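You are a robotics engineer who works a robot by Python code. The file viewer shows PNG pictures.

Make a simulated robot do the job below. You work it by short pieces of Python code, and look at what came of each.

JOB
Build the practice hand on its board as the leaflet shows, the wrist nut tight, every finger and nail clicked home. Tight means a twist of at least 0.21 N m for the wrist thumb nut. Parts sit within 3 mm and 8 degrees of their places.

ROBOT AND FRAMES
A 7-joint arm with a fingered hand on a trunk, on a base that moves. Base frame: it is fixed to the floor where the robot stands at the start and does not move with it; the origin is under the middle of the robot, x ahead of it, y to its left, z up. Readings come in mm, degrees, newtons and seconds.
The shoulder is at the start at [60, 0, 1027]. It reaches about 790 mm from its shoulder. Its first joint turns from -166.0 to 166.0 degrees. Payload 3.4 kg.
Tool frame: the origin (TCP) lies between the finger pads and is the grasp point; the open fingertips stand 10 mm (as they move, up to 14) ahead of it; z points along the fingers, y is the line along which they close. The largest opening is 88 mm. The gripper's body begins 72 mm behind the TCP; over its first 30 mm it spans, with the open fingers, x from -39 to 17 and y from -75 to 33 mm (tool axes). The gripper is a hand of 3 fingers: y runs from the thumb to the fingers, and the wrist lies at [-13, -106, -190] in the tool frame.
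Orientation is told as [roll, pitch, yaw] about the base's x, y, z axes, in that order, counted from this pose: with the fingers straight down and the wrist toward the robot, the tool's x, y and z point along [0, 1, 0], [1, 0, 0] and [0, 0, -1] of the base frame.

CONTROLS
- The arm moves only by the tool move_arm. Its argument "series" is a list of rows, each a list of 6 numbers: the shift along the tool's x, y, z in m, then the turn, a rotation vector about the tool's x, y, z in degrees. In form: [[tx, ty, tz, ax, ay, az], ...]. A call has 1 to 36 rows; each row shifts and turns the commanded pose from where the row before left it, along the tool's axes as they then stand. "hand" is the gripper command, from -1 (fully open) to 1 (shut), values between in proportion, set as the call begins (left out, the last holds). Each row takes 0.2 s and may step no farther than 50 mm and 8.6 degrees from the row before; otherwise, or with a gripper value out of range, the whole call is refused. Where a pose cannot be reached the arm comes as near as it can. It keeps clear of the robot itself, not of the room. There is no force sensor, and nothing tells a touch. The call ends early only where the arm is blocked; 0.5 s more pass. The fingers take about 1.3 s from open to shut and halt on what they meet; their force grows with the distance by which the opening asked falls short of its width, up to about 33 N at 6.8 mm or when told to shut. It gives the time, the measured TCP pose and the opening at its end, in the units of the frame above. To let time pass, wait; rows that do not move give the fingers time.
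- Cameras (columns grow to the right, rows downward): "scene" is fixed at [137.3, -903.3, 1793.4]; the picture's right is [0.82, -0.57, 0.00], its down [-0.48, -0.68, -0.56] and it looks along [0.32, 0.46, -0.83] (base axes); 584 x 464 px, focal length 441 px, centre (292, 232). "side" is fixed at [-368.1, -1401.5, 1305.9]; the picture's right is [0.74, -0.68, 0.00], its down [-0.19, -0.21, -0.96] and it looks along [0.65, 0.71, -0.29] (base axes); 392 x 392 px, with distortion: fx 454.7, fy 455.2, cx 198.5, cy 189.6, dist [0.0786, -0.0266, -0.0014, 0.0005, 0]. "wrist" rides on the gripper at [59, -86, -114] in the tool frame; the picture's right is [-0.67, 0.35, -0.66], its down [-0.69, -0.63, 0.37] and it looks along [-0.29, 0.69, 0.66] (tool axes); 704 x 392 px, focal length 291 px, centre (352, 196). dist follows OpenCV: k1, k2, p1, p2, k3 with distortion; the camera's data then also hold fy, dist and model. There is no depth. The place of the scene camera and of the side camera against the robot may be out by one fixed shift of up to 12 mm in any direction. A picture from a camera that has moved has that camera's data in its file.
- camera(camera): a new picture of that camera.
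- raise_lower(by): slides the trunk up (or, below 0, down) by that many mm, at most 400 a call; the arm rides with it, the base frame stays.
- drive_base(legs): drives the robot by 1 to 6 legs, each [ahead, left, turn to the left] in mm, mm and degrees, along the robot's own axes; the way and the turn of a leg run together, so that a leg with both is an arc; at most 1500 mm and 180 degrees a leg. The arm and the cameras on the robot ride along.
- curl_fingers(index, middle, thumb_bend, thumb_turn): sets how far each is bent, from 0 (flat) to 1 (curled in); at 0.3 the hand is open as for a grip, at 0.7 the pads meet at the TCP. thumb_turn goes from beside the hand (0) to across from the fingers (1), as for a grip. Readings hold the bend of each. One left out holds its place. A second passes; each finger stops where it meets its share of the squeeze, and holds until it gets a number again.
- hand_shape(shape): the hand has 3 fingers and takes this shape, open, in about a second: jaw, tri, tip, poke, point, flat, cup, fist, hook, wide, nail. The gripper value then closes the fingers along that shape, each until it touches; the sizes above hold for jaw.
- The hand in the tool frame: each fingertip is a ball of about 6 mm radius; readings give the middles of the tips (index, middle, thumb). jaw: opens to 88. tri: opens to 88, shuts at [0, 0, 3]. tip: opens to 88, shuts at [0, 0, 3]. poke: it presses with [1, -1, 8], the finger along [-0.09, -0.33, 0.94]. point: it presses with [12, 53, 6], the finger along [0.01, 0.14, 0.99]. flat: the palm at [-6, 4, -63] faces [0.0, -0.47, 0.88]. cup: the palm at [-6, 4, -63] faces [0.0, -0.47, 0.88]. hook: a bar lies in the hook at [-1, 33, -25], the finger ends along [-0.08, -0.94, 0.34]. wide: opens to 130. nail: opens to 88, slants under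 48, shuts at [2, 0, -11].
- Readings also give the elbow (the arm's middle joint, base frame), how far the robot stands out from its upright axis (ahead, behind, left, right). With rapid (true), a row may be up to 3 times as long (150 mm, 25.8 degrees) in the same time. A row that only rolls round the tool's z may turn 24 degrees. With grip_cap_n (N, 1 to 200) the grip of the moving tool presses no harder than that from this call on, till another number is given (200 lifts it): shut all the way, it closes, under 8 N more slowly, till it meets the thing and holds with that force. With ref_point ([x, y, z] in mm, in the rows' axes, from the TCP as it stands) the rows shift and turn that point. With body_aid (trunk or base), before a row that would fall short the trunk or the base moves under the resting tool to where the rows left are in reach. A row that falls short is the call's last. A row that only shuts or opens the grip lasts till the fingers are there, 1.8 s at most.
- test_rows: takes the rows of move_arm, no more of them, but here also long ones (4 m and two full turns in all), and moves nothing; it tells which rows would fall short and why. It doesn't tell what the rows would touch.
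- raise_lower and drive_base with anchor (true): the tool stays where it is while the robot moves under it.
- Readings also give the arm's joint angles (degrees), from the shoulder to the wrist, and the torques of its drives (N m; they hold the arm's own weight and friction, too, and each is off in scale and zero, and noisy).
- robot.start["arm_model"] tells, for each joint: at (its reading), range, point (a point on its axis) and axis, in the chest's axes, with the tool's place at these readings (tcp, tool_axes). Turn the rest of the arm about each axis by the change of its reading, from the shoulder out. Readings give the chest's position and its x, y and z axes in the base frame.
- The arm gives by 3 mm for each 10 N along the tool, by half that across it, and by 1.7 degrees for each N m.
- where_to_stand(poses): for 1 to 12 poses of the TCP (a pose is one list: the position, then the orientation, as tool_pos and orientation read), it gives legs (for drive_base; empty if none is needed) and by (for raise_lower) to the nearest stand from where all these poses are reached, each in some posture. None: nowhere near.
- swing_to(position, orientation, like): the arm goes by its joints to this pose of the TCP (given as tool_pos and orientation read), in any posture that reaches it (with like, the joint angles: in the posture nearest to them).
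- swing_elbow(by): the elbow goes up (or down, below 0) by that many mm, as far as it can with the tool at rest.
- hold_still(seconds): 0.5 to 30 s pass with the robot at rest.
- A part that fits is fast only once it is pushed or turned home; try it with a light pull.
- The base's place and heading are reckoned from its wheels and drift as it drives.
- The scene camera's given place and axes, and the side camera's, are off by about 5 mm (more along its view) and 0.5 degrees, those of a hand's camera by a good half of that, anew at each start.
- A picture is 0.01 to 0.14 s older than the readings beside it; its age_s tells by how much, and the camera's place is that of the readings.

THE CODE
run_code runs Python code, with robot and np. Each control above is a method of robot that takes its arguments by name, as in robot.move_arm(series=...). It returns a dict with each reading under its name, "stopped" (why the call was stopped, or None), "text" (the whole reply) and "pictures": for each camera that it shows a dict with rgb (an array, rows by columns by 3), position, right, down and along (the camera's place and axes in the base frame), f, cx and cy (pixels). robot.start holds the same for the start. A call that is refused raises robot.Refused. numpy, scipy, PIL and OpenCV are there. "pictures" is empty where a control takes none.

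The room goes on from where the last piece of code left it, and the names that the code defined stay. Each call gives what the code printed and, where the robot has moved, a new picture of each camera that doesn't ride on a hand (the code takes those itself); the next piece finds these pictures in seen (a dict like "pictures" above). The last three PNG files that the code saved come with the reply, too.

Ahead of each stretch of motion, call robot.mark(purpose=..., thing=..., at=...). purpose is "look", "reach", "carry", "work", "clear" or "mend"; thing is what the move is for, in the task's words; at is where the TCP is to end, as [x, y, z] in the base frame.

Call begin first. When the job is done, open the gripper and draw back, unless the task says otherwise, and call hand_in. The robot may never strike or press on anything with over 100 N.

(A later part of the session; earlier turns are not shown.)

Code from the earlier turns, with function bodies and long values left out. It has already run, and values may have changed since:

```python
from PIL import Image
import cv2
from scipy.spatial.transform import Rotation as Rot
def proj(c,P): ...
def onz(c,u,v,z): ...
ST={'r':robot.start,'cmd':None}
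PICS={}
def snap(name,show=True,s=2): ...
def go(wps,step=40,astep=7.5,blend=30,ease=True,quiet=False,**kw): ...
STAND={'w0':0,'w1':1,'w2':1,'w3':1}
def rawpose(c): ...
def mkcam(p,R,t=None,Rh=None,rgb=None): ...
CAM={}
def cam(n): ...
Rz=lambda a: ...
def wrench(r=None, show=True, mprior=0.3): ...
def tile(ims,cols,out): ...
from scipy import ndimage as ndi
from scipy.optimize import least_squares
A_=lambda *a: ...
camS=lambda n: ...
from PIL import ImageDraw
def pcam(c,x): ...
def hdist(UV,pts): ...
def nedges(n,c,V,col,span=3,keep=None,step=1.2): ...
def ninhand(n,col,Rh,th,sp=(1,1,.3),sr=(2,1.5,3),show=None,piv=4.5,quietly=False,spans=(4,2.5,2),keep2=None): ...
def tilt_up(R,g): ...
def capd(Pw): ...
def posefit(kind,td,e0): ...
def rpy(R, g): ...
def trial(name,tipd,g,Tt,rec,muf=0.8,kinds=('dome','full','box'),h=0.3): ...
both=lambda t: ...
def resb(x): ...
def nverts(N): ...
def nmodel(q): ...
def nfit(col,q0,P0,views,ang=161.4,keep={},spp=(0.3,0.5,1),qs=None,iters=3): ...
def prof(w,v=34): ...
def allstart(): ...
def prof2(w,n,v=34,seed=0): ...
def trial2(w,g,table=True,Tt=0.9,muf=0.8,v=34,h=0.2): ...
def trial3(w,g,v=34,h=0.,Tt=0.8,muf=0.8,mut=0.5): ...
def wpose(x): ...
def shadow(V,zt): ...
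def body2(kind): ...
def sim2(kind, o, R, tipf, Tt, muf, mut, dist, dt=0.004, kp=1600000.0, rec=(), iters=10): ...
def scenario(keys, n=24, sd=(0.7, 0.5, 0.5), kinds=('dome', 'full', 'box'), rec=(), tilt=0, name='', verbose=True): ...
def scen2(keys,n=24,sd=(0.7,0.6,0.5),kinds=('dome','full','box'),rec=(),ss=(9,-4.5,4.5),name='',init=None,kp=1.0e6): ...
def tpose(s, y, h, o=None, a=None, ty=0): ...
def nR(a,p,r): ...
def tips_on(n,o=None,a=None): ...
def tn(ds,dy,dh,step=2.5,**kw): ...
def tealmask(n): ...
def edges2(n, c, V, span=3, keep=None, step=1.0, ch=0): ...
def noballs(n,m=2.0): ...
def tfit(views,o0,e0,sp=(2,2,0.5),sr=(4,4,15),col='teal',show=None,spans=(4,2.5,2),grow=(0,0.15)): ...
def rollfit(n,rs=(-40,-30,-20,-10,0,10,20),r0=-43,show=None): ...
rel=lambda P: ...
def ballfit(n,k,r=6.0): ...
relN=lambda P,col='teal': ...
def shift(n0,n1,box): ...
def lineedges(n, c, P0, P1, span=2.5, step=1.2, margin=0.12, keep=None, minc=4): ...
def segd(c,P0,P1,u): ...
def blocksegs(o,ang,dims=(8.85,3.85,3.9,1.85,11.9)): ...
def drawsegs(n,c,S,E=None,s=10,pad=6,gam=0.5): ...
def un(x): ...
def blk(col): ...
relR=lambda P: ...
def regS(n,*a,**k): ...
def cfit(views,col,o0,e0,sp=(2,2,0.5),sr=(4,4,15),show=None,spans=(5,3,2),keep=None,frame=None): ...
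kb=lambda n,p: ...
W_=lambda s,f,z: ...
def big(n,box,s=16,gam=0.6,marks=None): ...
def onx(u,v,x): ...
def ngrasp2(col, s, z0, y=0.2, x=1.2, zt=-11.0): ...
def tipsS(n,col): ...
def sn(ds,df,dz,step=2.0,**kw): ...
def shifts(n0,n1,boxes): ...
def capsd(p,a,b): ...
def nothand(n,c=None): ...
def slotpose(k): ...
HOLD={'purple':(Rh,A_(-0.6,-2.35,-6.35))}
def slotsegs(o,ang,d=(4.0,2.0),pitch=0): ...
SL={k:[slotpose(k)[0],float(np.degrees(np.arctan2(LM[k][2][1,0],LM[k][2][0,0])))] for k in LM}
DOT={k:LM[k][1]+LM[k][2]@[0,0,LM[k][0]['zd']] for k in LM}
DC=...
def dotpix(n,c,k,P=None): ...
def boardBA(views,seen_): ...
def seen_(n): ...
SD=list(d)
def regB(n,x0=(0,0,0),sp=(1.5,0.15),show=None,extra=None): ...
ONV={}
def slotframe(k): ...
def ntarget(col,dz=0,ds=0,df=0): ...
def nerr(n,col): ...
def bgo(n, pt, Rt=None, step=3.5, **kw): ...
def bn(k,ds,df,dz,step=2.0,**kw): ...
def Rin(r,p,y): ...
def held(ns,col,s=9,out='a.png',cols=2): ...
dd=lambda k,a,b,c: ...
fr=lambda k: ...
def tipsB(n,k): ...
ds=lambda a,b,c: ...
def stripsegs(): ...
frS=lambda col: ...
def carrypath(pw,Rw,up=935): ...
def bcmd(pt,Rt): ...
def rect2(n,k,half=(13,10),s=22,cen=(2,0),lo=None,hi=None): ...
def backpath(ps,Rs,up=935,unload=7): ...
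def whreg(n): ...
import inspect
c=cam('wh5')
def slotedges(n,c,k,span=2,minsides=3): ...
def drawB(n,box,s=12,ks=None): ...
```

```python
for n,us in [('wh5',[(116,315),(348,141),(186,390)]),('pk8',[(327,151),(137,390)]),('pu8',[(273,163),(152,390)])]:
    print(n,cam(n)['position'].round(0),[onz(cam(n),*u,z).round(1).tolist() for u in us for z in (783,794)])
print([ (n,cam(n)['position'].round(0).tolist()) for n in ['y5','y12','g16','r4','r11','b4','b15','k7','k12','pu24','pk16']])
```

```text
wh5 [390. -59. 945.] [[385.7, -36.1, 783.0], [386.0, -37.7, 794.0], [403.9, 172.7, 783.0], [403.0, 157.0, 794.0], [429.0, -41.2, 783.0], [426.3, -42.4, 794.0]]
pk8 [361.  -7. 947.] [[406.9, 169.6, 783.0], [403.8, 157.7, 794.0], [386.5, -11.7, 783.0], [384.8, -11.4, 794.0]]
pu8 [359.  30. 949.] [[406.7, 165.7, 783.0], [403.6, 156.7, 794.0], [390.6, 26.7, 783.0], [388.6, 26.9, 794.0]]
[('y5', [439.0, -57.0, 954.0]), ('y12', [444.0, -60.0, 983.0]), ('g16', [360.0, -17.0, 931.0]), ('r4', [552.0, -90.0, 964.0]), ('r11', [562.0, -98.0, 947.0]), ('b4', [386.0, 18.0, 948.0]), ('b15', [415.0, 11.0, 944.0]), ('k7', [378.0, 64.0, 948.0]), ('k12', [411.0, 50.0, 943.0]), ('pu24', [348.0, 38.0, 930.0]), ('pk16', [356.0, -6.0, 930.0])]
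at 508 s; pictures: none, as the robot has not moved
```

```python
def boardV(b):
    x0,y0,yaw,zt,w=b;R=Rz(yaw);P=[]
    for z,ins in ((zt,1.2),(zt-1.2,0),(783.0,0)):
        for u,v in ((ins,-ins),(260,-ins),(260,-w+ins),(ins,-w+ins)): P.append(A_(x0,y0,0)+R@[u,v,z])
    return np.array(P)
def bsil(c,V):
    U=proj(c,V);h=cv2.convexHull(U.astype(np.float32),returnPoints=False)[:,0];return [(h[i],h[(i+1)%len(h)]) for i in range(len(h))]
def bedges(n,c,V,span=2.5):
    kh=noballs(n,3);out=[]
    for i,j in bsil(c,V):
        a,b=V[i],V[j];L=np.linalg.norm(b-a)
        if L<50: continue
        for s in np.arange(6,L-18,14):
            p,q=a+(b-a)*s/L,a+(b-a)*(s+14)/L
            if max(p[0],q[0])>470: continue
            E=lineedges(n,c,p,q,span=span,step=1.5,margin=0.02,keep=kh,minc=25)
            if E: out.append((i,j,np.mean(E,0)))
    return out
ns=['pu8','pu9','pu12','pu24','pk8','pk9','pk12','pk16','b4','b15','k7','k12','g16','y5','y12']
bb=A_(403.5,157.5,-5.3,794,194.5)
for it in range(3):
    V=boardV(bb);OBb=[(n,i,j,u) for n in ns for i,j,u in bedges(n,cam(n),V,3)]
    def f(b):
        V=boardV(b);return np.r_[[segd(cam(n),V[i],V[j],u) for n,i,j,u in OBb],(b[3]-794)/2,(b[4]-194.5)/5]
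    s=least_squares(f,bb,loss='soft_l1',f_scale=0.4);bb=s.x
print(bb.round(2),len(OBb))
for n in ns:
    d={}
    for (m,i,j,u),r in zip(OBb,s.fun):
        if m==n: d.setdefault((int(i),int(j)),[]).append(r)
    print(n,{k:(len(v),round(float(np.median(v)),2)) for k,v in d.items()})
V=boardV(bb);d={}
for i,j,u in bedges('wh5',cam('wh5'),V,3.5): d.setdefault((int(i),int(j)),[]).append(round(float(segd(cam('wh5'),V[i],V[j],u)),1))
print(d)
```

```text
[401.9 154.4  -5.2 798.7 191.3] 167
pu8 {(11, 8): (8, -0.44), (4, 5): (4, -0.2)}
pu9 {(11, 8): (8, 0.07), (4, 5): (4, -0.02)}
pu12 {(11, 8): (8, -0.16), (4, 5): (4, -0.15)}
pu24 {(11, 8): (8, 0.57), (4, 5): (3, -0.16)}
pk8 {(11, 8): (11, -0.25), (0, 1): (3, 0.13)}
pk9 {(11, 8): (11, 0.23), (0, 1): (3, 0.38)}
pk12 {(11, 8): (11, 0.39), (0, 1): (3, 0.61)}
pk16 {(11, 8): (11, 0.54), (0, 1): (3, 0.31)}
b4 {(11, 8): (9, -1.06), (4, 5): (4, -0.02)}
b15 {(7, 4): (8, -0.29), (4, 5): (4, -0.15)}
k7 {(11, 8): (5, 1.01), (4, 5): (4, 0.09)}
k12 {(7, 4): (2, -2.76), (4, 5): (4, -0.19)}
g16 {(0, 1): (2, -0.43)}
y5 {(10, 11): (1, 0.02), (7, 4): (8, 0.0), (0, 1): (4, 0.31)}
y12 {(7, 4): (5, -0.19), (0, 1): (4, 0.2)}
{(10, 11): [-2.6, -2.6], (7, 4): [-0.6, -0.5, -0.4, -0.4, -0.3, -0.2, -0.2, -0.1, -0.1, -0.1, -0.1, -0.1], (0, 1): [0.4, 0.4, 0.4]}
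at 508 s; pictures: none, as the robot has not moved
```

```python
KEEPS={'wh5':lambda p:p[0]<322.8 and p[0]>312 and 254<p[1]<268}
def slotedges(n,c,k,span=2,minsides=3):
    kb=noballs(n,1.5);k2=KEEPS.get(n);kk=(lambda p:kb(p) or k2(p)) if k2 else kb
    S=slotsegs(SL[k][0],SL[k][1],SD);E=[(i,u) for i,(a,b) in enumerate(S) for u in lineedges(n,c,a,b,span=span,step=0.6,margin=0.15,keep=kk,minc=22)]
    return E if len({i for i,u in E})>=(minsides if k2 else 4) else []
regB('wh5');nerr('wh5','white');drawB('wh5',(285,165,415,345),6).save('a.png');drawB('wh5',(295,240,345,285),18).save('b.png')
# relative edge reference
def refedges(n,groups,minc=18):
    c=cam(n);A=cv2.GaussianBlur(cv2.cvtColor(np.asarray(PICS[n]['rgb']),cv2.COLOR_RGB2GRAY).astype(np.float32),(0,0),0.7);gx=cv2.Sobel(A,cv2.CV_32F,1,0)/8;gy=cv2.Sobel(A,cv2.CV_32F,0,1)/8
    Ed=cv2.Canny(A.astype(np.uint8),minc*3,minc*5)>0;out=[]
    for gi,(poly,z,stp) in enumerate(groups):
        M=np.zeros(A.shape,np.uint8);cv2.fillPoly(M,[np.array(poly,np.int32)],1);ys,xs=np.nonzero(Ed&(M>0));last=[]
        for x,y in zip(xs,ys):
            p=A_(x+.5,y+.5)
            if any(np.linalg.norm(p-q)<stp for q in last): continue
            nv=A_(gx[y,x],gy[y,x]);nv/=np.linalg.norm(nv);t=edget(A,p,nv,1.5)
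            if t is None: continue
            last.append(p);out.append((gi,onz(c,*(p+t*nv),z),nv))
    return out
def edget(A,p,nv,span,minc=8):
    ts=np.arange(-span-1,span+1.01,0.25);tv=A_(-nv[1],nv[0]);v=0
    for w in (-1,0,1):
        q=p+w*tv+ts[:,None]*nv
        if q.min()<1 or q[:,0].max()>703 or q[:,1].max()>391: return None
        v=v+ndi.map_coordinates(A,[q[:,1]-.5,q[:,0]-.5],order=1)/3
    g=v[6:]-v[:-6];i=int(np.argmax(g))
    if g[i]<minc or i==0 or i==len(g)-1: return None
    w=np.clip(g-0.6*g[i],0,None)*(np.abs(np.arange(len(g))-i)<6);return w@ts[3:-3]/w.sum()
def regR(n,REF,x0,sp=(1.5,0.15),keep=None,show=None,box=(280,150,420,330),s=6):
    STAND[n]='B3';CAM.pop(n,None);c0=camS(n);xp=np.array(x0,float);x=xp.copy();kh=noballs(n,2.5)
    A=cv2.GaussianBlur(cv2.cvtColor(np.asarray(PICS[n]['rgb']),cv2.COLOR_RGB2GRAY).astype(np.float32),(0,0),0.7)
    for span in (4,2.5,1.5):
        c=pcam(c0,x);O=[]
        for gi,P,nv in REF:
            p=proj(c,P)
            if not kh(p) or (keep and not keep(p)): continue
            t=edget(A,p,nv,span)
            if t is not None: O.append((gi,P,nv,p+t*nv))
        PP,NN,UU=[np.array([o[i] for o in O]) for i in (1,2,3)];cnt={g:sum(o[0]==g for o in O) for g in {o[0] for o in O}};wt=np.array([0.15*np.sqrt(max(cnt[o[0]],4)/3) for o in O])
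        def f(x): return np.r_[((proj(pcam(c0,x),PP)-UU)*NN).sum(1)/wt,(x-xp)[:3]/sp[0],(x-xp)[3:]/sp[1]]
        s_=least_squares(f,x,loss='soft_l1');x=s_.x
    c=CAM[n]=pcam(c0,x);sd=np.sqrt(np.diag(np.linalg.inv(s_.jac.T@s_.jac)));r=s_.fun[:len(O)]*wt
    with np.printoptions(precision=2,suppress=True): print(n,'regR',x,'sd',sd[:3],'tp',c['tp'],{g:(cnt[g],round(float(np.median(np.abs([v for v,o in zip(r,O) if o[0]==g]))),2)) for g in cnt})
    if show:
        x0_,y0,x1,y1=box;im=Image.fromarray(PICS[n]['rgb'][y0:y1,x0_:x1]).resize(((x1-x0_)*s,(y1-y0)*s),Image.BICUBIC);d=ImageDraw.Draw(im)
        for u in proj(c,PP): u=(u-[x0_,y0])*s;d.ellipse([*(u-1.5),*(u+1.5)],fill=(0,255,0))
        im.save(show)
    return x
XW=np.r_[cam('wh5')['tp']-camS('wh5')['tp'],Rot.from_matrix(cam('wh5')['tR']@camS('wh5')['tR'].T).as_rotvec(degrees=True)]
REFY=refedges('wh5',[([(122,303),(343,139),(347,145),(126,311)],793,8),([(116,322),(120,319),(189,388),(183,390)],783,6),([(353,142),(356,140),(374,167),(370,170)],794,4),
  ([(294,244),(322,242),(324,252),(303,256),(303,268),(314,281),(310,286),(294,272)],811,1.5),([(306,178),(330,180),(350,208),(344,210),(326,186),(312,184),(313,195),(307,196)],822,2),([(347,168),(362,168),(370,184),(364,186),(356,175),(354,180),(358,192),(352,192)],822,2)])
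print(len(REFY),XW);regR('wh5',REFY,XW,show='c.png',box=(100,120,420,392),s=4)
```

```text
wh5 regB [ 0.41  2.7  -1.54 -0.13 -0.02 -0.22] sd [0.19 0.42 0.5 ] tp [434.49  36.74 828.14] slots {'y': 6} dots {} {'purple': 45, 'pink': 86} med 0.21
wh5 tab root vs slot (s,far,up) [ 0.16  3.08 17.29] rpy [0.21 0.08 0.16]
160 [ 0.4  2.7 -1.5 -0.1 -0.  -0.2]
wh5 regR [ 0.41  2.7  -1.54 -0.13 -0.02 -0.22] sd [0.06 0.04 0.08] tp [434.5   36.74 828.14] {0: (34, 0.0), 1: (15, 0.0), 2: (6, 0.0), 3: (38, 0.0), 4: (33, 0.0), 5: (24, 0.0)}
at 508 s; pictures: a.png, b.png, c.png
```

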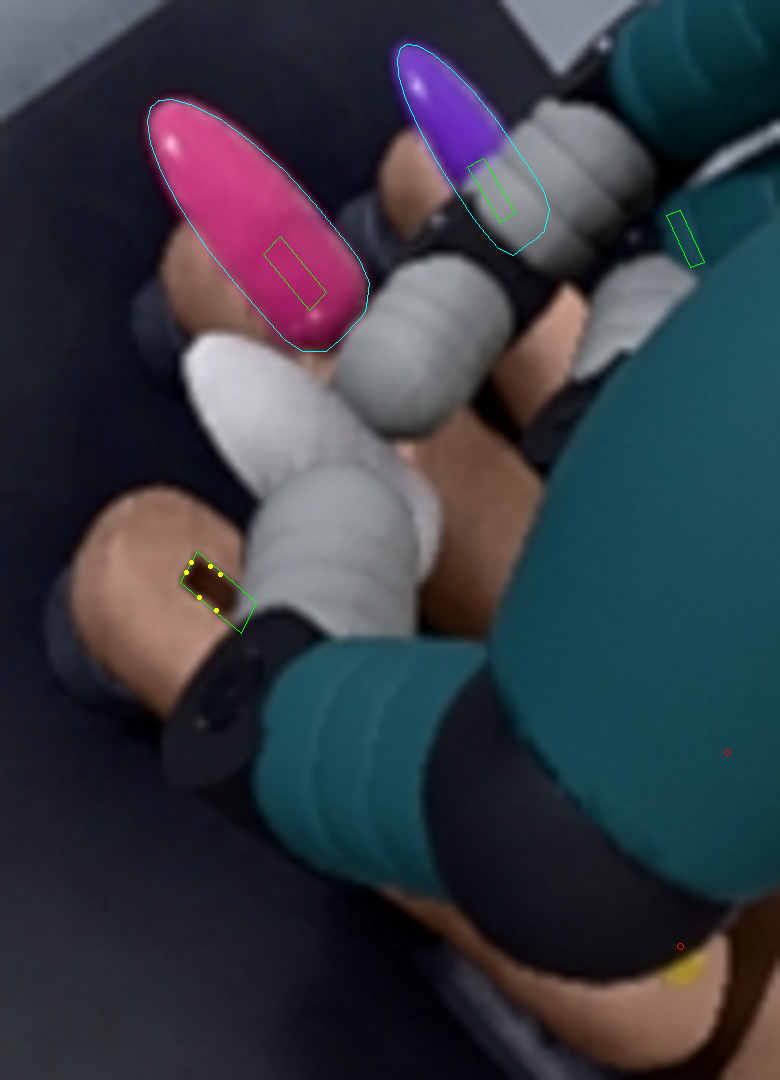

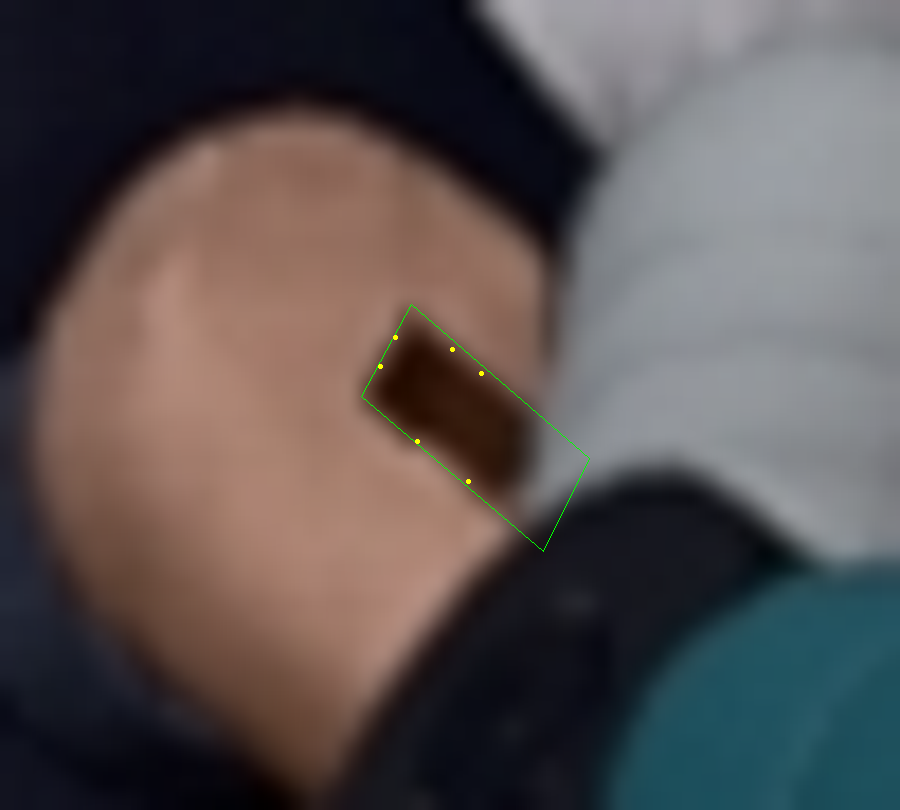

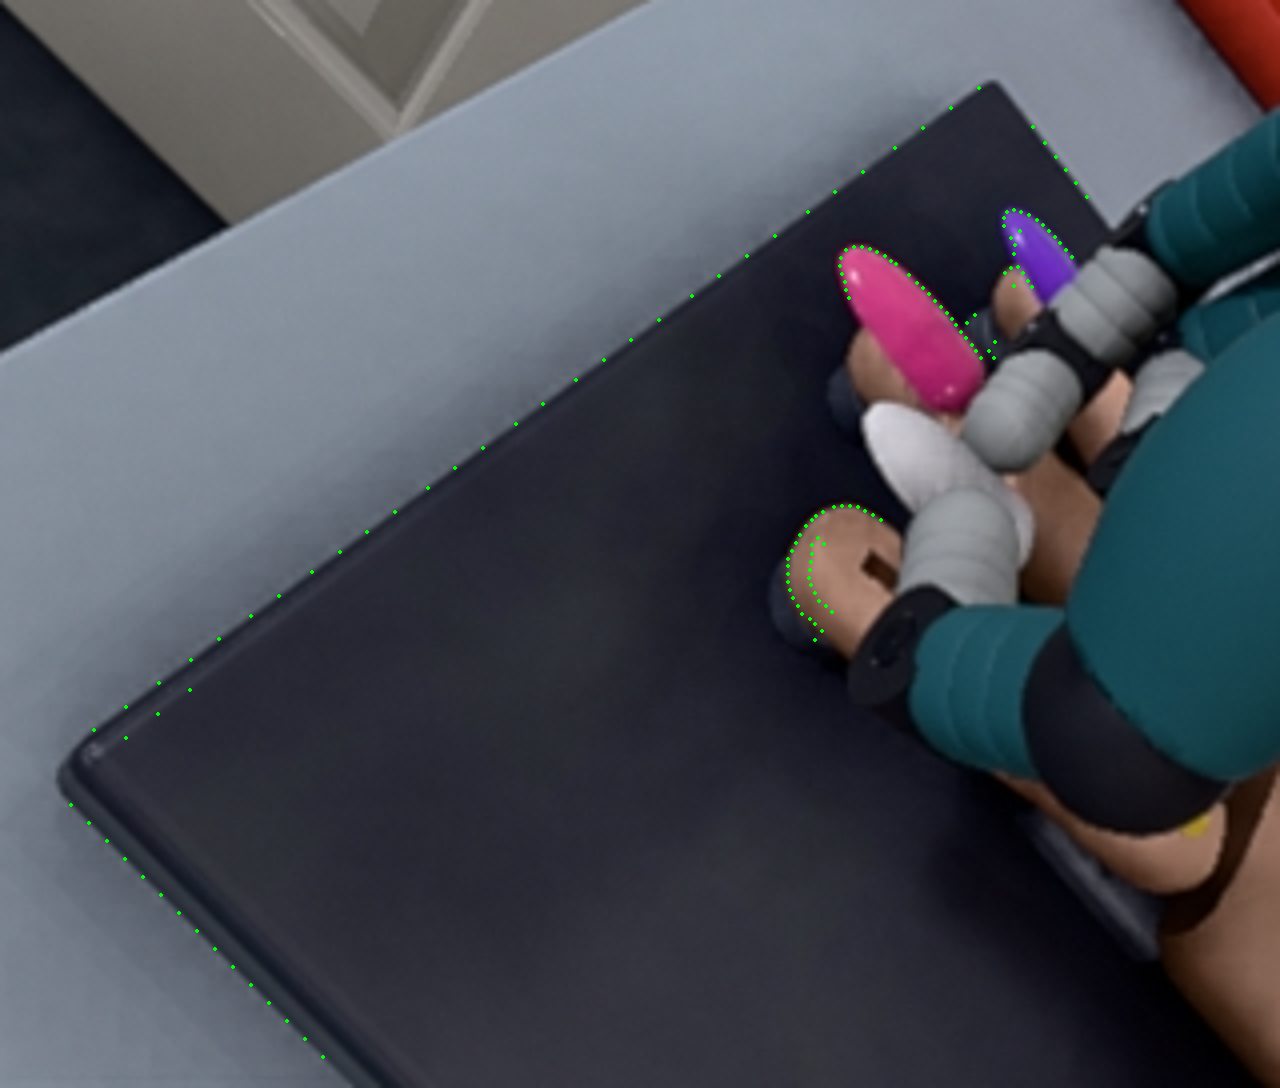

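```python
HOLD['white']=(Rin(2.5,1.3,-2.0),A_(-0.7,-3.45,-7.35))
nerr('wh5','white')
p7,R7_=bcmd(*ntarget('white',7.5,0,-0.9));print(p7-ST['cmd'][0])
robot.mark(purpose='carry',thing='white nail into the index slot',at=[float(v) for v in bcmd(*ntarget('white',0))[0].round(0)])
go([(p7,R7_)],step=4,blend=2,astep=1.0);wrench();snap('wh6',show=False)
KW=lambda p:not (312<p[0]<362 and 216<p[1]<268)
X6=regR('wh6',REFY,XW,keep=KW,show='a.png');nerr('wh6','white');regB('wh6');nerr('wh6','white');regR('wh6',REFY,XW,keep=KW);shifts('wh5','wh6',{'nail':(314,219,335,238)})
```

```text
wh5 tab root vs slot (s,far,up) [-0.18  3.71 17.05] rpy [ 0.98 -0.16 -1.86]
[ -0.4  -1.5 -11.2]
t 509.6 pos [436.7, 29.3, 818.4] ori [1.2, -2.4, 94.2] w 5.6 stop None | cmd [439.5  27.7 819.3] [ 1.2 -2.5 94. ]
   q [-23.1, 53.7, 40.7, 85.5, -3.1, 22.2, -48.5] tq [-0.68, -10.73, 3.73, -4.42, 0.06, -0.17, -0.04] chest [113.9, -451.5, 1022.1]
   F [-0.1  0.6 -0.4] Mz 0.06 +- 0.08 resid [-0.27  0.49  0.34 -0.14 -0.1   0.04 -0.04]
wh6 regR [ 0.31  1.17 -1.62 -0.33 -0.11 -0.32] sd [0.06 0.04 0.09] tp [433.63  35.2  816.83] {0: (31, 0.12), 1: (16, 0.03), 2: (5, 0.11), 3: (5, 0.49), 4: (29, 0.18), 5: (20, 0.15)}
wh6 tab root vs slot (s,far,up) [0.74 2.23 5.71] rpy [ 0.51  0.1  -0.12]
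wh6 regB [ 0.49  0.51 -1.3  -0.18 -0.   -0.16] sd [0.25 0.91 0.81] tp [433.81  34.54 817.15] slots {} dots {} {'purple': 32, 'pink': 75} med 0.10
wh6 tab root vs slot (s,far,up) [0.6  1.53 6.02] rpy [0.35 0.01 0.04]
wh6 regR [ 0.31  1.17 -1.62 -0.33 -0.11 -0.32] sd [0.06 0.04 0.09] tp [433.63  35.2  816.83] {0: (31, 0.12), 1: (16, 0.03), 2: (5, 0.11), 3: (5, 0.49), 4: (29, 0.18), 5: (20, 0.15)}
wh5 wh6 {'nail': (array([-0.2,  0.2]), 0.978)}
at 510 s; pictures: scene, side, a.png
```

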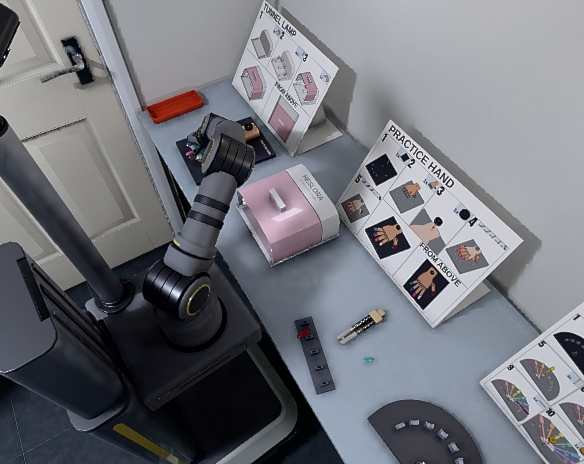

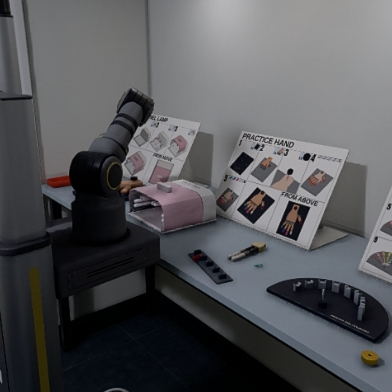

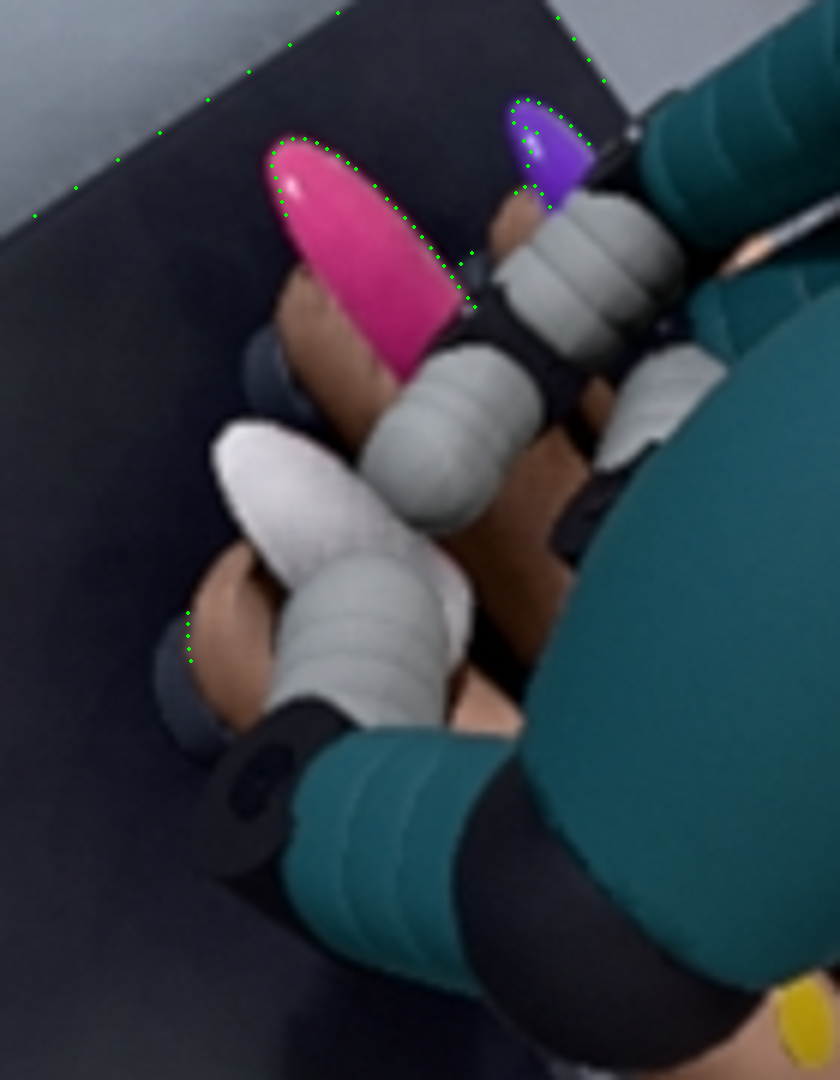

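```python
def dotc(n,box):
    x0,y0,x1,y1=box;I=PICS[n]['rgb'][y0:y1,x0:x1].astype(float);v=DC['y'](I);hi=np.percentile(v,97);lo=np.median(v);w=np.clip(((v-lo)/(hi-lo)-0.35)/0.3,0,1);ys,xs=np.mgrid[y0:y1,x0:x1]
    return A_((w*(xs+.5)).sum()/w.sum(),(w*(ys+.5)).sum()/w.sum())
ud=dotc('wh6',(404,308,426,334));print(ud,proj(cam('wh6'),DOT['y']))
# joint fit: wh5 pose (slot, nails) + relative motion wh5->wh6 + dot in wh6
c5,c6=cam('wh5'),cam('wh6');c5s,c6s=camS('wh5'),camS('wh6')
def mv(c,x):
    Rr=Rot.from_rotvec(np.radians(x[3:])).as_matrix();o=SL['y'][0];return mkcam(o+Rr@(c['tp']-o)+x[:3],Rr@c['tR'],rgb=c['rgb'])
OB=slotedges('wh5',c5,'y');S=slotsegs(SL['y'][0],SL['y'][1],SD);E={(n,k):nedges(n,cam(n),V,k,2,keep=noballs(n)) for n in('wh5','wh6') for k,V in ONV.items()}
for wn in (1.2,3,100):
  def f(x):
    a_,b_=mv(c5,x),mv(c6,x);cs={'wh5':a_,'wh6':b_}
    rr=[Rot.from_matrix(cc['tR']@s_['tR'].T).as_rotvec(degrees=True) for cc,s_ in ((a_,c5s),(b_,c6s))]
    return np.concatenate([[segd(a_,*S[i],u)/0.3 for i,u in OB],(proj(b_,DOT['y'])-ud)/0.25,(np.mean(rr,0)-[-0.1,0,-0.12])/0.15,((a_['tp']-c5s['tp']+b_['tp']-c6s['tp'])/2)/1.5]+[hdist(proj(cs[n],ONV[k]),e)/wn for (n,k),e in E.items()])
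  s=least_squares(f,np.zeros(6),loss='soft_l1');sd=np.sqrt(np.diag(np.linalg.inv(s.jac.T@s.jac)))
  with np.printoptions(precision=2,suppress=True): print(wn,s.x,sd,s.fun[:8]*0.3)
drawB('wh6',(385,300,435,345),16).save('a.png')
```

```text
[414.4 320.6] [414.5 321.6]
1.2 [-0.03 -0.24  0.14 -0.04 -0.02 -0.16] [0.17 0.28 0.31 0.17 0.14 0.19] [ 0.13 -0.02  0.63  0.56  0.17  0.14  0.04  0.52]
3 [-0.13 -0.37  0.34  0.03  0.06 -0.1 ] [0.19 0.3  0.36 0.17 0.13 0.23] [ 0.12 -0.03  0.6   0.53  0.12  0.09 -0.02  0.58]
100 [-0.4  -0.71  0.94  0.14  0.21 -0.15] [0.26 0.41 0.57 0.15 0.23 0.27] [-0.   -0.14  0.45  0.39  0.02 -0.01 -0.26  0.33]
at 510 s; pictures: a.png
```

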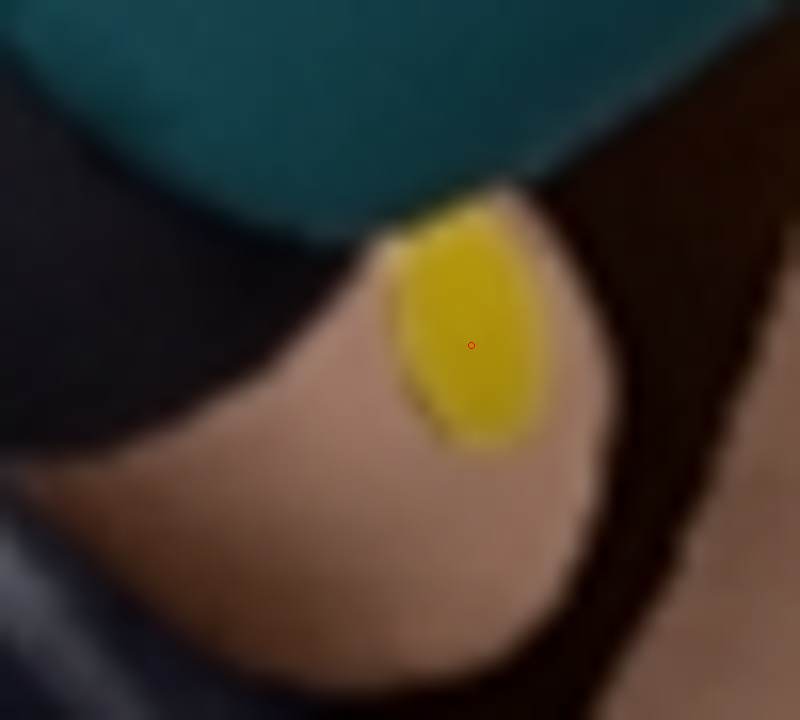

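```python
COR=A_(-0.15,-0.45,0.45)
REFY=[(g,P+COR,nv) for g,P,nv in REFY]
REFY+=[(g+6,P+COR,nv) for g,P,nv in refedges('wh6',[([(409,314),(420,313),(421,329),(410,330)],823,1.2)],minc=8)]
X6=regR('wh6',REFY,X6+np.r_[COR,0,0,0],keep=KW);e=nerr('wh6','white')
bn('y',-0.7,-1.7,-1.0,step=1.5);wrench();snap('wh7',show=False);X7=regR('wh7',REFY,X6,keep=KW,show='a.png');nerr('wh7','white');shifts('wh5','wh7',{'nail':(314,219,335,238)})
```

```text
wh6 regR [ 0.14  0.72 -1.13 -0.35 -0.17 -0.34] sd [0.06 0.04 0.09] tp [433.46  34.75 817.31] {0: (31, 0.11), 1: (16, 0.02), 2: (5, 0.1), 3: (5, 0.49), 4: (29, 0.16), 5: (20, 0.15)}
wh6 tab root vs slot (s,far,up) [0.96 1.8  6.2 ] rpy [ 0.54  0.16 -0.14]
t 510.4 pos [437.9, 27.2, 818.7] ori [1.2, -2.6, 94.4] w 5.6 stop None | cmd [440.3  26.1 818.3] [ 1.2 -2.5 94. ]
   q [-22.9, 53.8, 40.9, 85.5, -3.2, 22.3, -48.8] tq [0.1, -11.29, 3.5, -3.92, 0.13, -0.22, -0.02] chest [113.9, -451.5, 1022.1]
   F [ 0.1 -0.6  0.2] Mz -0.01 +- 0.08 resid [ 0.51 -0.09  0.1   0.35 -0.03 -0.01 -0.02]
wh7 regR [-0.47  1.29 -0.61 -0.66 -0.3  -0.14] sd [0.06 0.04 0.12] tp [433.98  33.78 817.09] {0: (31, 0.1), 1: (16, 0.04), 2: (5, 0.08), 3: (2, 0.63), 4: (30, 0.22), 5: (20, 0.28)}
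wh7 tab root vs slot (s,far,up) [0.52 0.81 5.99] rpy [0.68 0.24 0.18]
wh5 wh7 {'nail': (array([-0.1,  0.2]), 0.975)}
at 510 s; pictures: scene, side, a.png
```

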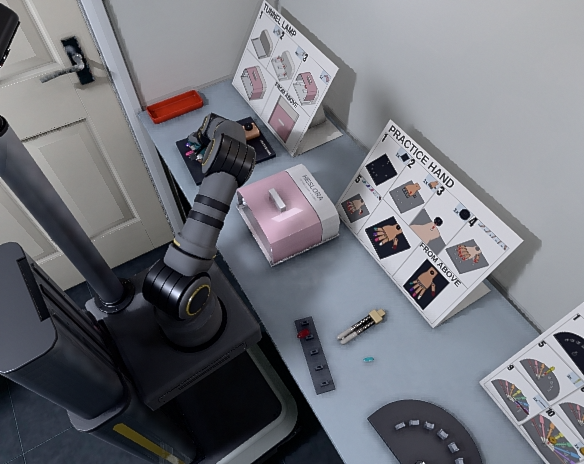

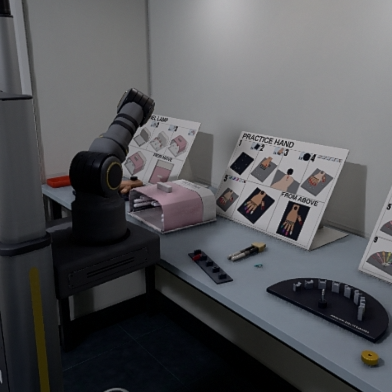

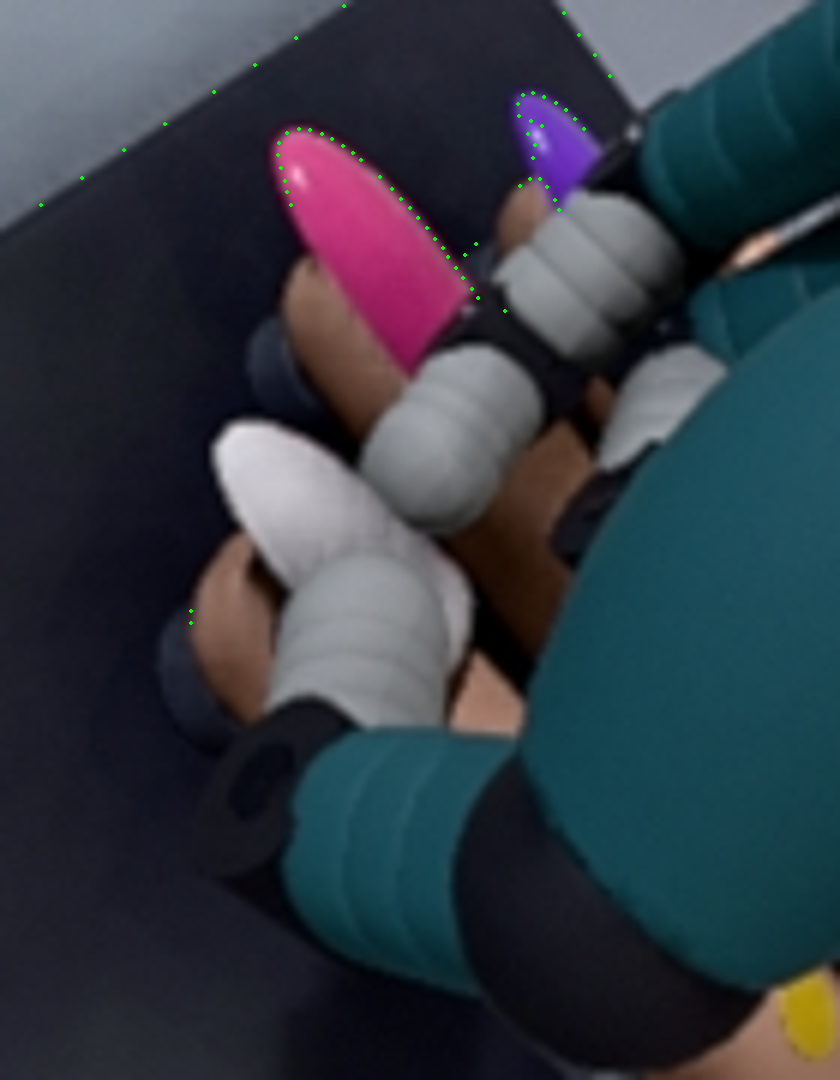

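```python
bn('y',-0.3,-0.5,-1.8,step=1.5);wrench();snap('wh8',show=False);X8=regR('wh8',REFY,X6,keep=KW,show='a.png');nerr('wh8','white');shifts('wh5','wh8',{'nail':(314,219,335,238)})
```

```text
t 511.6 pos [438.6, 26.2, 815.8] ori [1.2, -2.6, 94.4] w 5.6 stop None | cmd [440.6  25.6 816.5] [ 1.2 -2.5 94. ]
   q [-22.6, 53.8, 40.9, 85.9, -3.2, 22.0, -49.0] tq [0.02, -10.65, 3.52, -3.9, 0.13, -0.28, -0.06] chest [113.9, -451.6, 1022.1]
   F [ 0.3  0.3 -0.9] Mz 0.04 +- 0.08 resid [ 0.43  0.54  0.12  0.35 -0.03 -0.07 -0.06]
wh8 regR [-0.24  1.08  0.07 -0.81 -0.33 -0.11] sd [0.06 0.04 0.13] tp [434.1   32.39 816.02] {0: (31, 0.06), 1: (16, 0.05), 2: (5, 0.08), 4: (29, 0.27), 5: (17, 0.21)}
wh8 tab root vs slot (s,far,up) [ 0.53 -0.57  4.92] rpy [0.86 0.27 0.19]
wh5 wh8 {'nail': (array([-0.2,  0.3]), 0.974)}
at 512 s; pictures: scene, side, a.png
```

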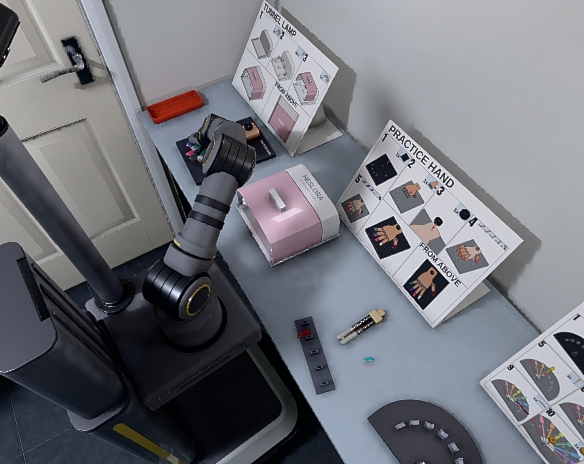

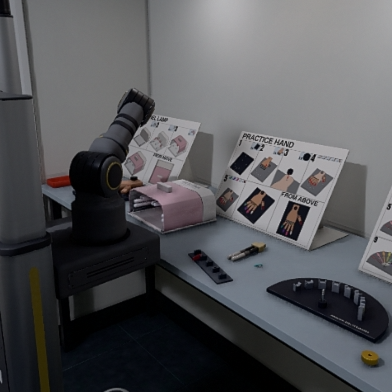

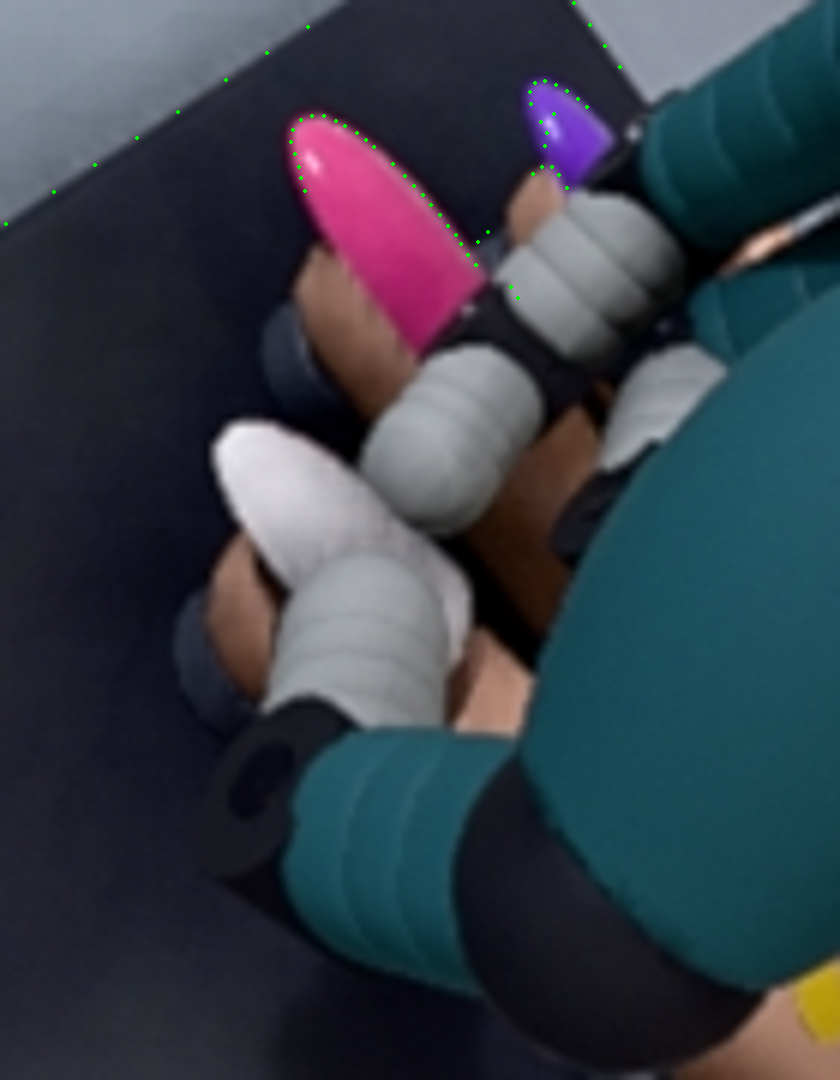

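```python
for n in ['wh6','wh7','wh8']:
    regR(n,REFY,np.r_[0.2,1.1,-0.9,XW[3:]],keep=KW,sp=(0.3,0.02));nerr(n,'white')
    regR(n,[r for r in REFY if r[0] in (3,4,5)],np.r_[0.2,1.1,-0.9,XW[3:]],keep=KW,sp=(0.7,0.1));nerr(n,'white')
    print(camS(n)['tp'].round(1),Rot.from_matrix(camS(n)['tR']@camS('wh6')['tR'].T).as_rotvec(degrees=True).round(2))
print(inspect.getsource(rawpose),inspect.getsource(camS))
for n in ['wh7','wh8']: shifts('wh6',n,{'door':(100,20,260,130),'red':(370,60,440,130),'floor':(10,90,120,200),'pink':(322,166,350,195),'corner':(105,295,140,330)})
```

```text
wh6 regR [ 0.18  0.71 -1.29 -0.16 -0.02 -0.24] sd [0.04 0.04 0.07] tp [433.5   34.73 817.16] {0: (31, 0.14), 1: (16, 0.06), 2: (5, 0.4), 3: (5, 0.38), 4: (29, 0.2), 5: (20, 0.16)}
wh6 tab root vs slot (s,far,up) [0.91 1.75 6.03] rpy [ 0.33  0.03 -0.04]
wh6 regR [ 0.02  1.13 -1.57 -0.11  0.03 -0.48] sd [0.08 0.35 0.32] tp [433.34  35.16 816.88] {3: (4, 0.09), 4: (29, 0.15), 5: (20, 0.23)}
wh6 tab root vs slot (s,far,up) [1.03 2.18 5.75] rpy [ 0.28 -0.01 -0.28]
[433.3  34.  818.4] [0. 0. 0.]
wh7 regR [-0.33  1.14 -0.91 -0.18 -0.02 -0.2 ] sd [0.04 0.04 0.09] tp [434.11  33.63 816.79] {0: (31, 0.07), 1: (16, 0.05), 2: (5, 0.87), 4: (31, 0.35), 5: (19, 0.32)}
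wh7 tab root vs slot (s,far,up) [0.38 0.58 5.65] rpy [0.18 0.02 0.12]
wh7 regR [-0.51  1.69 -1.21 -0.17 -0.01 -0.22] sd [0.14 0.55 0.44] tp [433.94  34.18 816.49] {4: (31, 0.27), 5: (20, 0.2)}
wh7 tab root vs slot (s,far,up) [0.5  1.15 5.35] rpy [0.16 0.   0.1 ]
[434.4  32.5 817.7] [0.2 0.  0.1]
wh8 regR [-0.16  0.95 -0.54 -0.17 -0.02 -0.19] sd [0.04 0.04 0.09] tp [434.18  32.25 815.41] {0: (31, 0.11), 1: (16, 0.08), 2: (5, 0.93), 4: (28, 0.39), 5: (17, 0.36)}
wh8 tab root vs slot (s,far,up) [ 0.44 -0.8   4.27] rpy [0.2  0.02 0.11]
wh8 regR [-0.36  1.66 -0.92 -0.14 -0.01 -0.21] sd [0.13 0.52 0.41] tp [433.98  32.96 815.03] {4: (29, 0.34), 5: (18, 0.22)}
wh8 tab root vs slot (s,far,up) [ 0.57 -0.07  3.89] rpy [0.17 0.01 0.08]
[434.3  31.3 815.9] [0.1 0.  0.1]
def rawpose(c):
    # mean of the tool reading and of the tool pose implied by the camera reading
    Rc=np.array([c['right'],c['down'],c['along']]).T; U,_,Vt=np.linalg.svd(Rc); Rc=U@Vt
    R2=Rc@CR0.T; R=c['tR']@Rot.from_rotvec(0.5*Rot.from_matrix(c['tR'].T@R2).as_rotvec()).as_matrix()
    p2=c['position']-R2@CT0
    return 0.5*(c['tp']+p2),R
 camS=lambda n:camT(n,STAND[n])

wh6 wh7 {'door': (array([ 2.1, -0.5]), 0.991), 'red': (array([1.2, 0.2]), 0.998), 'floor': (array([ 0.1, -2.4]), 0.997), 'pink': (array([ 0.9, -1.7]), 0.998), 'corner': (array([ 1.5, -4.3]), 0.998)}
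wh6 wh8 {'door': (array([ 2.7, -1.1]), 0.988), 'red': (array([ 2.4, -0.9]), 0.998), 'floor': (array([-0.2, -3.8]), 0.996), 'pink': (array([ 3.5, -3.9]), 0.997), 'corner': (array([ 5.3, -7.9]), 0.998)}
at 512 s; pictures: none, as the robot has not moved
```

```python
bn('y',-0.2,0.4,-2.0,step=1.5);wrench();snap('wh9',show=False);X9=regR('wh9',REFY,np.r_[0.0,1.1,-0.7,-0.4,-0.1,-0.2],keep=KW,show='a.png');nerr('wh9','white');shifts('wh8','wh9',{'nail':(314,219,335,238)})
```

```text
t 512.3 pos [439.0, 26.9, 814.6] ori [1.2, -2.6, 94.4] w 5.7 stop None | cmd [440.8  26.  814.5] [ 1.2 -2.5 94. ]
   q [-22.6, 54.1, 40.9, 85.7, -3.2, 22.0, -49.1] tq [-0.3, -9.84, 2.64, -4.02, -0.05, -0.26, -0.09] chest [113.7, -451.7, 1022.2]
   F [ 1.   1.2 -3.4] Mz 0.06 +- 0.08 resid [ 0.11  1.39 -0.76  0.22 -0.21 -0.05 -0.09]
wh9 regR [-0.34  1.19  0.1  -0.79 -0.25 -0.09] sd [0.06 0.04 0.12] tp [434.65  32.35 814.75] {0: (31, 0.08), 1: (16, 0.06), 2: (5, 0.05), 4: (28, 0.23), 5: (19, 0.27)}
wh9 tab root vs slot (s,far,up) [-0.03 -0.65  3.65] rpy [0.82 0.15 0.2 ]
wh8 wh9 {'nail': (array([-0.2, -0.1]), 0.997)}
at 512 s; pictures: scene, side, a.png
```

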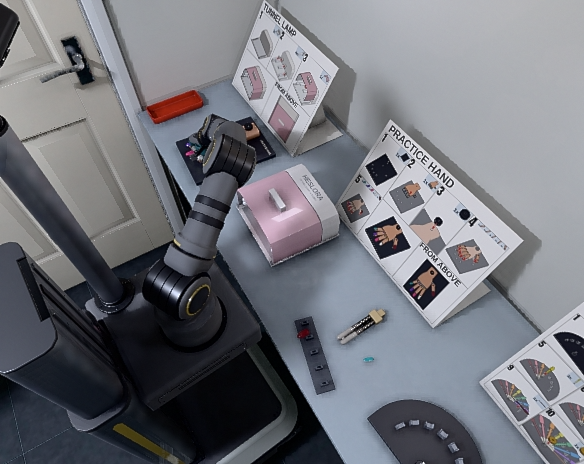

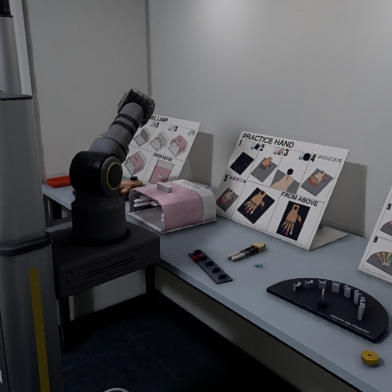

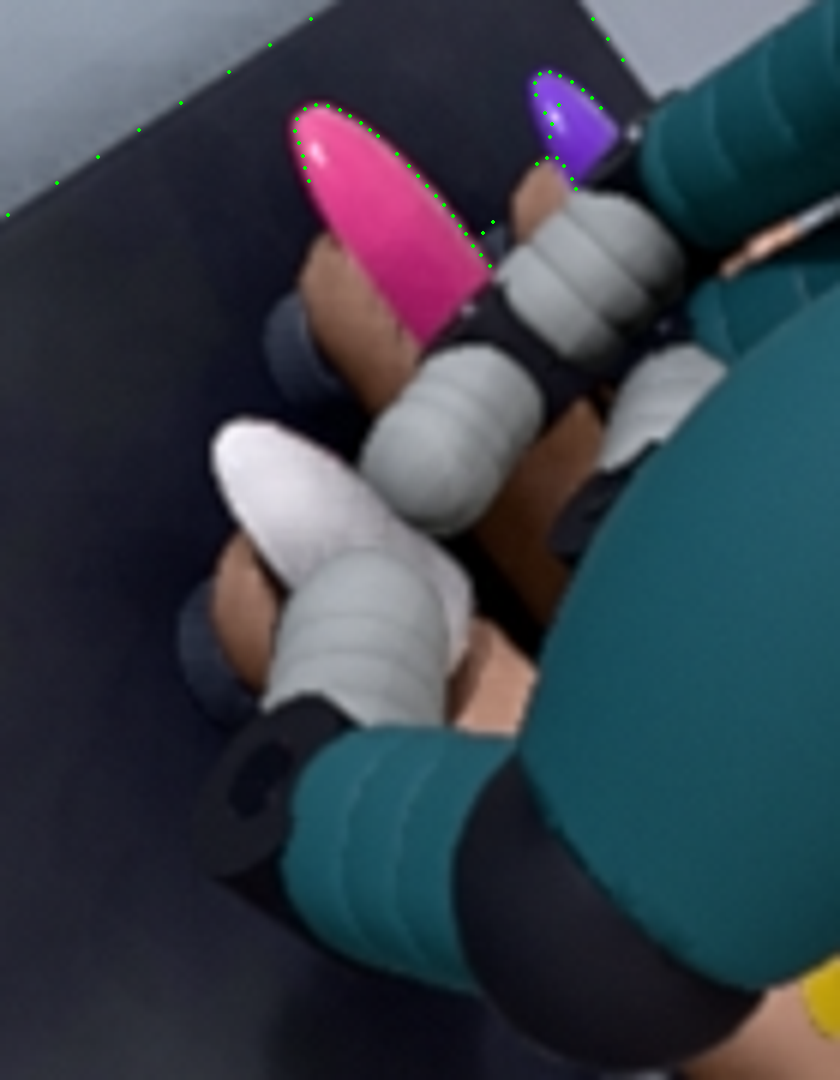

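```python
for n in ['pk9','pk10','pk11','pk12','pk13']: nerr(n,'pink');tipsB(n,'g')
for n in ['pu9','pu10','pu11','pu12','pu13']: nerr(n,'purple');tipsB(n,'b')
tipsB('wh9','y');print(PICS['wh8']['tips'],PICS['wh9']['tips'])
shifts('wh8','wh9',{'thumb':(328,238,354,270),'idx':(338,205,372,240),'knuckle':(312,266,345,300),'back':(352,238,362,262)})
tile([Image.fromarray(PICS[n]['rgb'][205:290,300:380]).resize((720,765),Image.BICUBIC) for n in ['wh8','wh9']],2,'a.png')
tile([Image.fromarray(PICS[n]['rgb'][205:290,295:375]).resize((480,510),Image.BICUBIC) for n in ['pk10','pk11','pk12','pu10','pu11','pu12']],3,'b.png')
```

```text
pk9 tab root vs slot (s,far,up) [0.69 1.63 7.04] rpy [0.31 0.14 0.05]
pk9 tips (s,far,up) [[2.6, 8.2, 11.6], [3.2, -4.5, 12.2]]
pk10 tab root vs slot (s,far,up) [-0.28 -0.11  4.28] rpy [0.26 0.07 0.17]
pk10 tips (s,far,up) [[1.6, 6.4, 8.8], [2.2, -6.3, 9.5]]
pk11 tab root vs slot (s,far,up) [-0.45 -0.22  2.61] rpy [0.24 0.06 0.19]
pk11 tips (s,far,up) [[1.5, 6.3, 7.2], [2.0, -6.4, 7.8]]
pk12 tab root vs slot (s,far,up) [-0.71  0.37  1.56] rpy [0.27 0.12 0.16]
pk12 tips (s,far,up) [[1.2, 6.9, 6.1], [1.8, -5.8, 6.8]]
pk13 tab root vs slot (s,far,up) [-0.01  0.38  0.64] rpy [0.21 0.12 0.16]
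pk13 tips (s,far,up) [[1.9, 6.9, 5.2], [2.5, -5.8, 5.8]]
pu9 tab root vs slot (s,far,up) [ 2.51 -0.1   5.7 ] rpy [-0.22  0.15 -0.13]
pu9 tips (s,far,up) [[5.8, 9.4, 9.6], [5.4, -10.0, 11.4]]
pu10 tab root vs slot (s,far,up) [0.46 0.64 5.56] rpy [ 0.22 -0.02  0.36]
pu10 tips (s,far,up) [[3.9, 10.1, 9.4], [3.2, -9.2, 11.3]]
pu11 tab root vs slot (s,far,up) [-0.9   0.01  5.14] rpy [ 0.19 -0.    0.36]
pu11 tips (s,far,up) [[2.5, 9.5, 8.9], [1.9, -9.8, 10.9]]
pu12 tab root vs slot (s,far,up) [-0.6   0.68  2.71] rpy [ 0.26 -0.02  0.35]
pu12 tips (s,far,up) [[2.8, 10.2, 6.5], [2.2, -9.2, 8.5]]
pu13 tab root vs slot (s,far,up) [0.06 0.65 0.46] rpy [0.24 0.04 0.34]
pu13 tips (s,far,up) [[3.5, 10.1, 4.2], [2.8, -9.2, 6.2]]
wh9 tips (s,far,up) [[3.6, 9.3, 6.3], [3.8, -8.4, 7.7]]
[[  2.6   6.7  -9.6]
 [ -7.1  -3.5 -43.8]
 [  3.5 -10.9 -11.5]] [[  2.6   6.7  -9.6]
 [ -7.1  -3.5 -43.8]
 [  3.5 -10.9 -11.5]]
wh8 wh9 {'thumb': (array([ 0.1, -0.3]), 0.991), 'idx': (array([ 0.1, -0.1]), 0.996), 'knuckle': (array([-0. , -0.1]), 0.996), 'back': (array([ 0.2, -0.5]), 0.99)}
at 512 s; pictures: a.png, b.png
```

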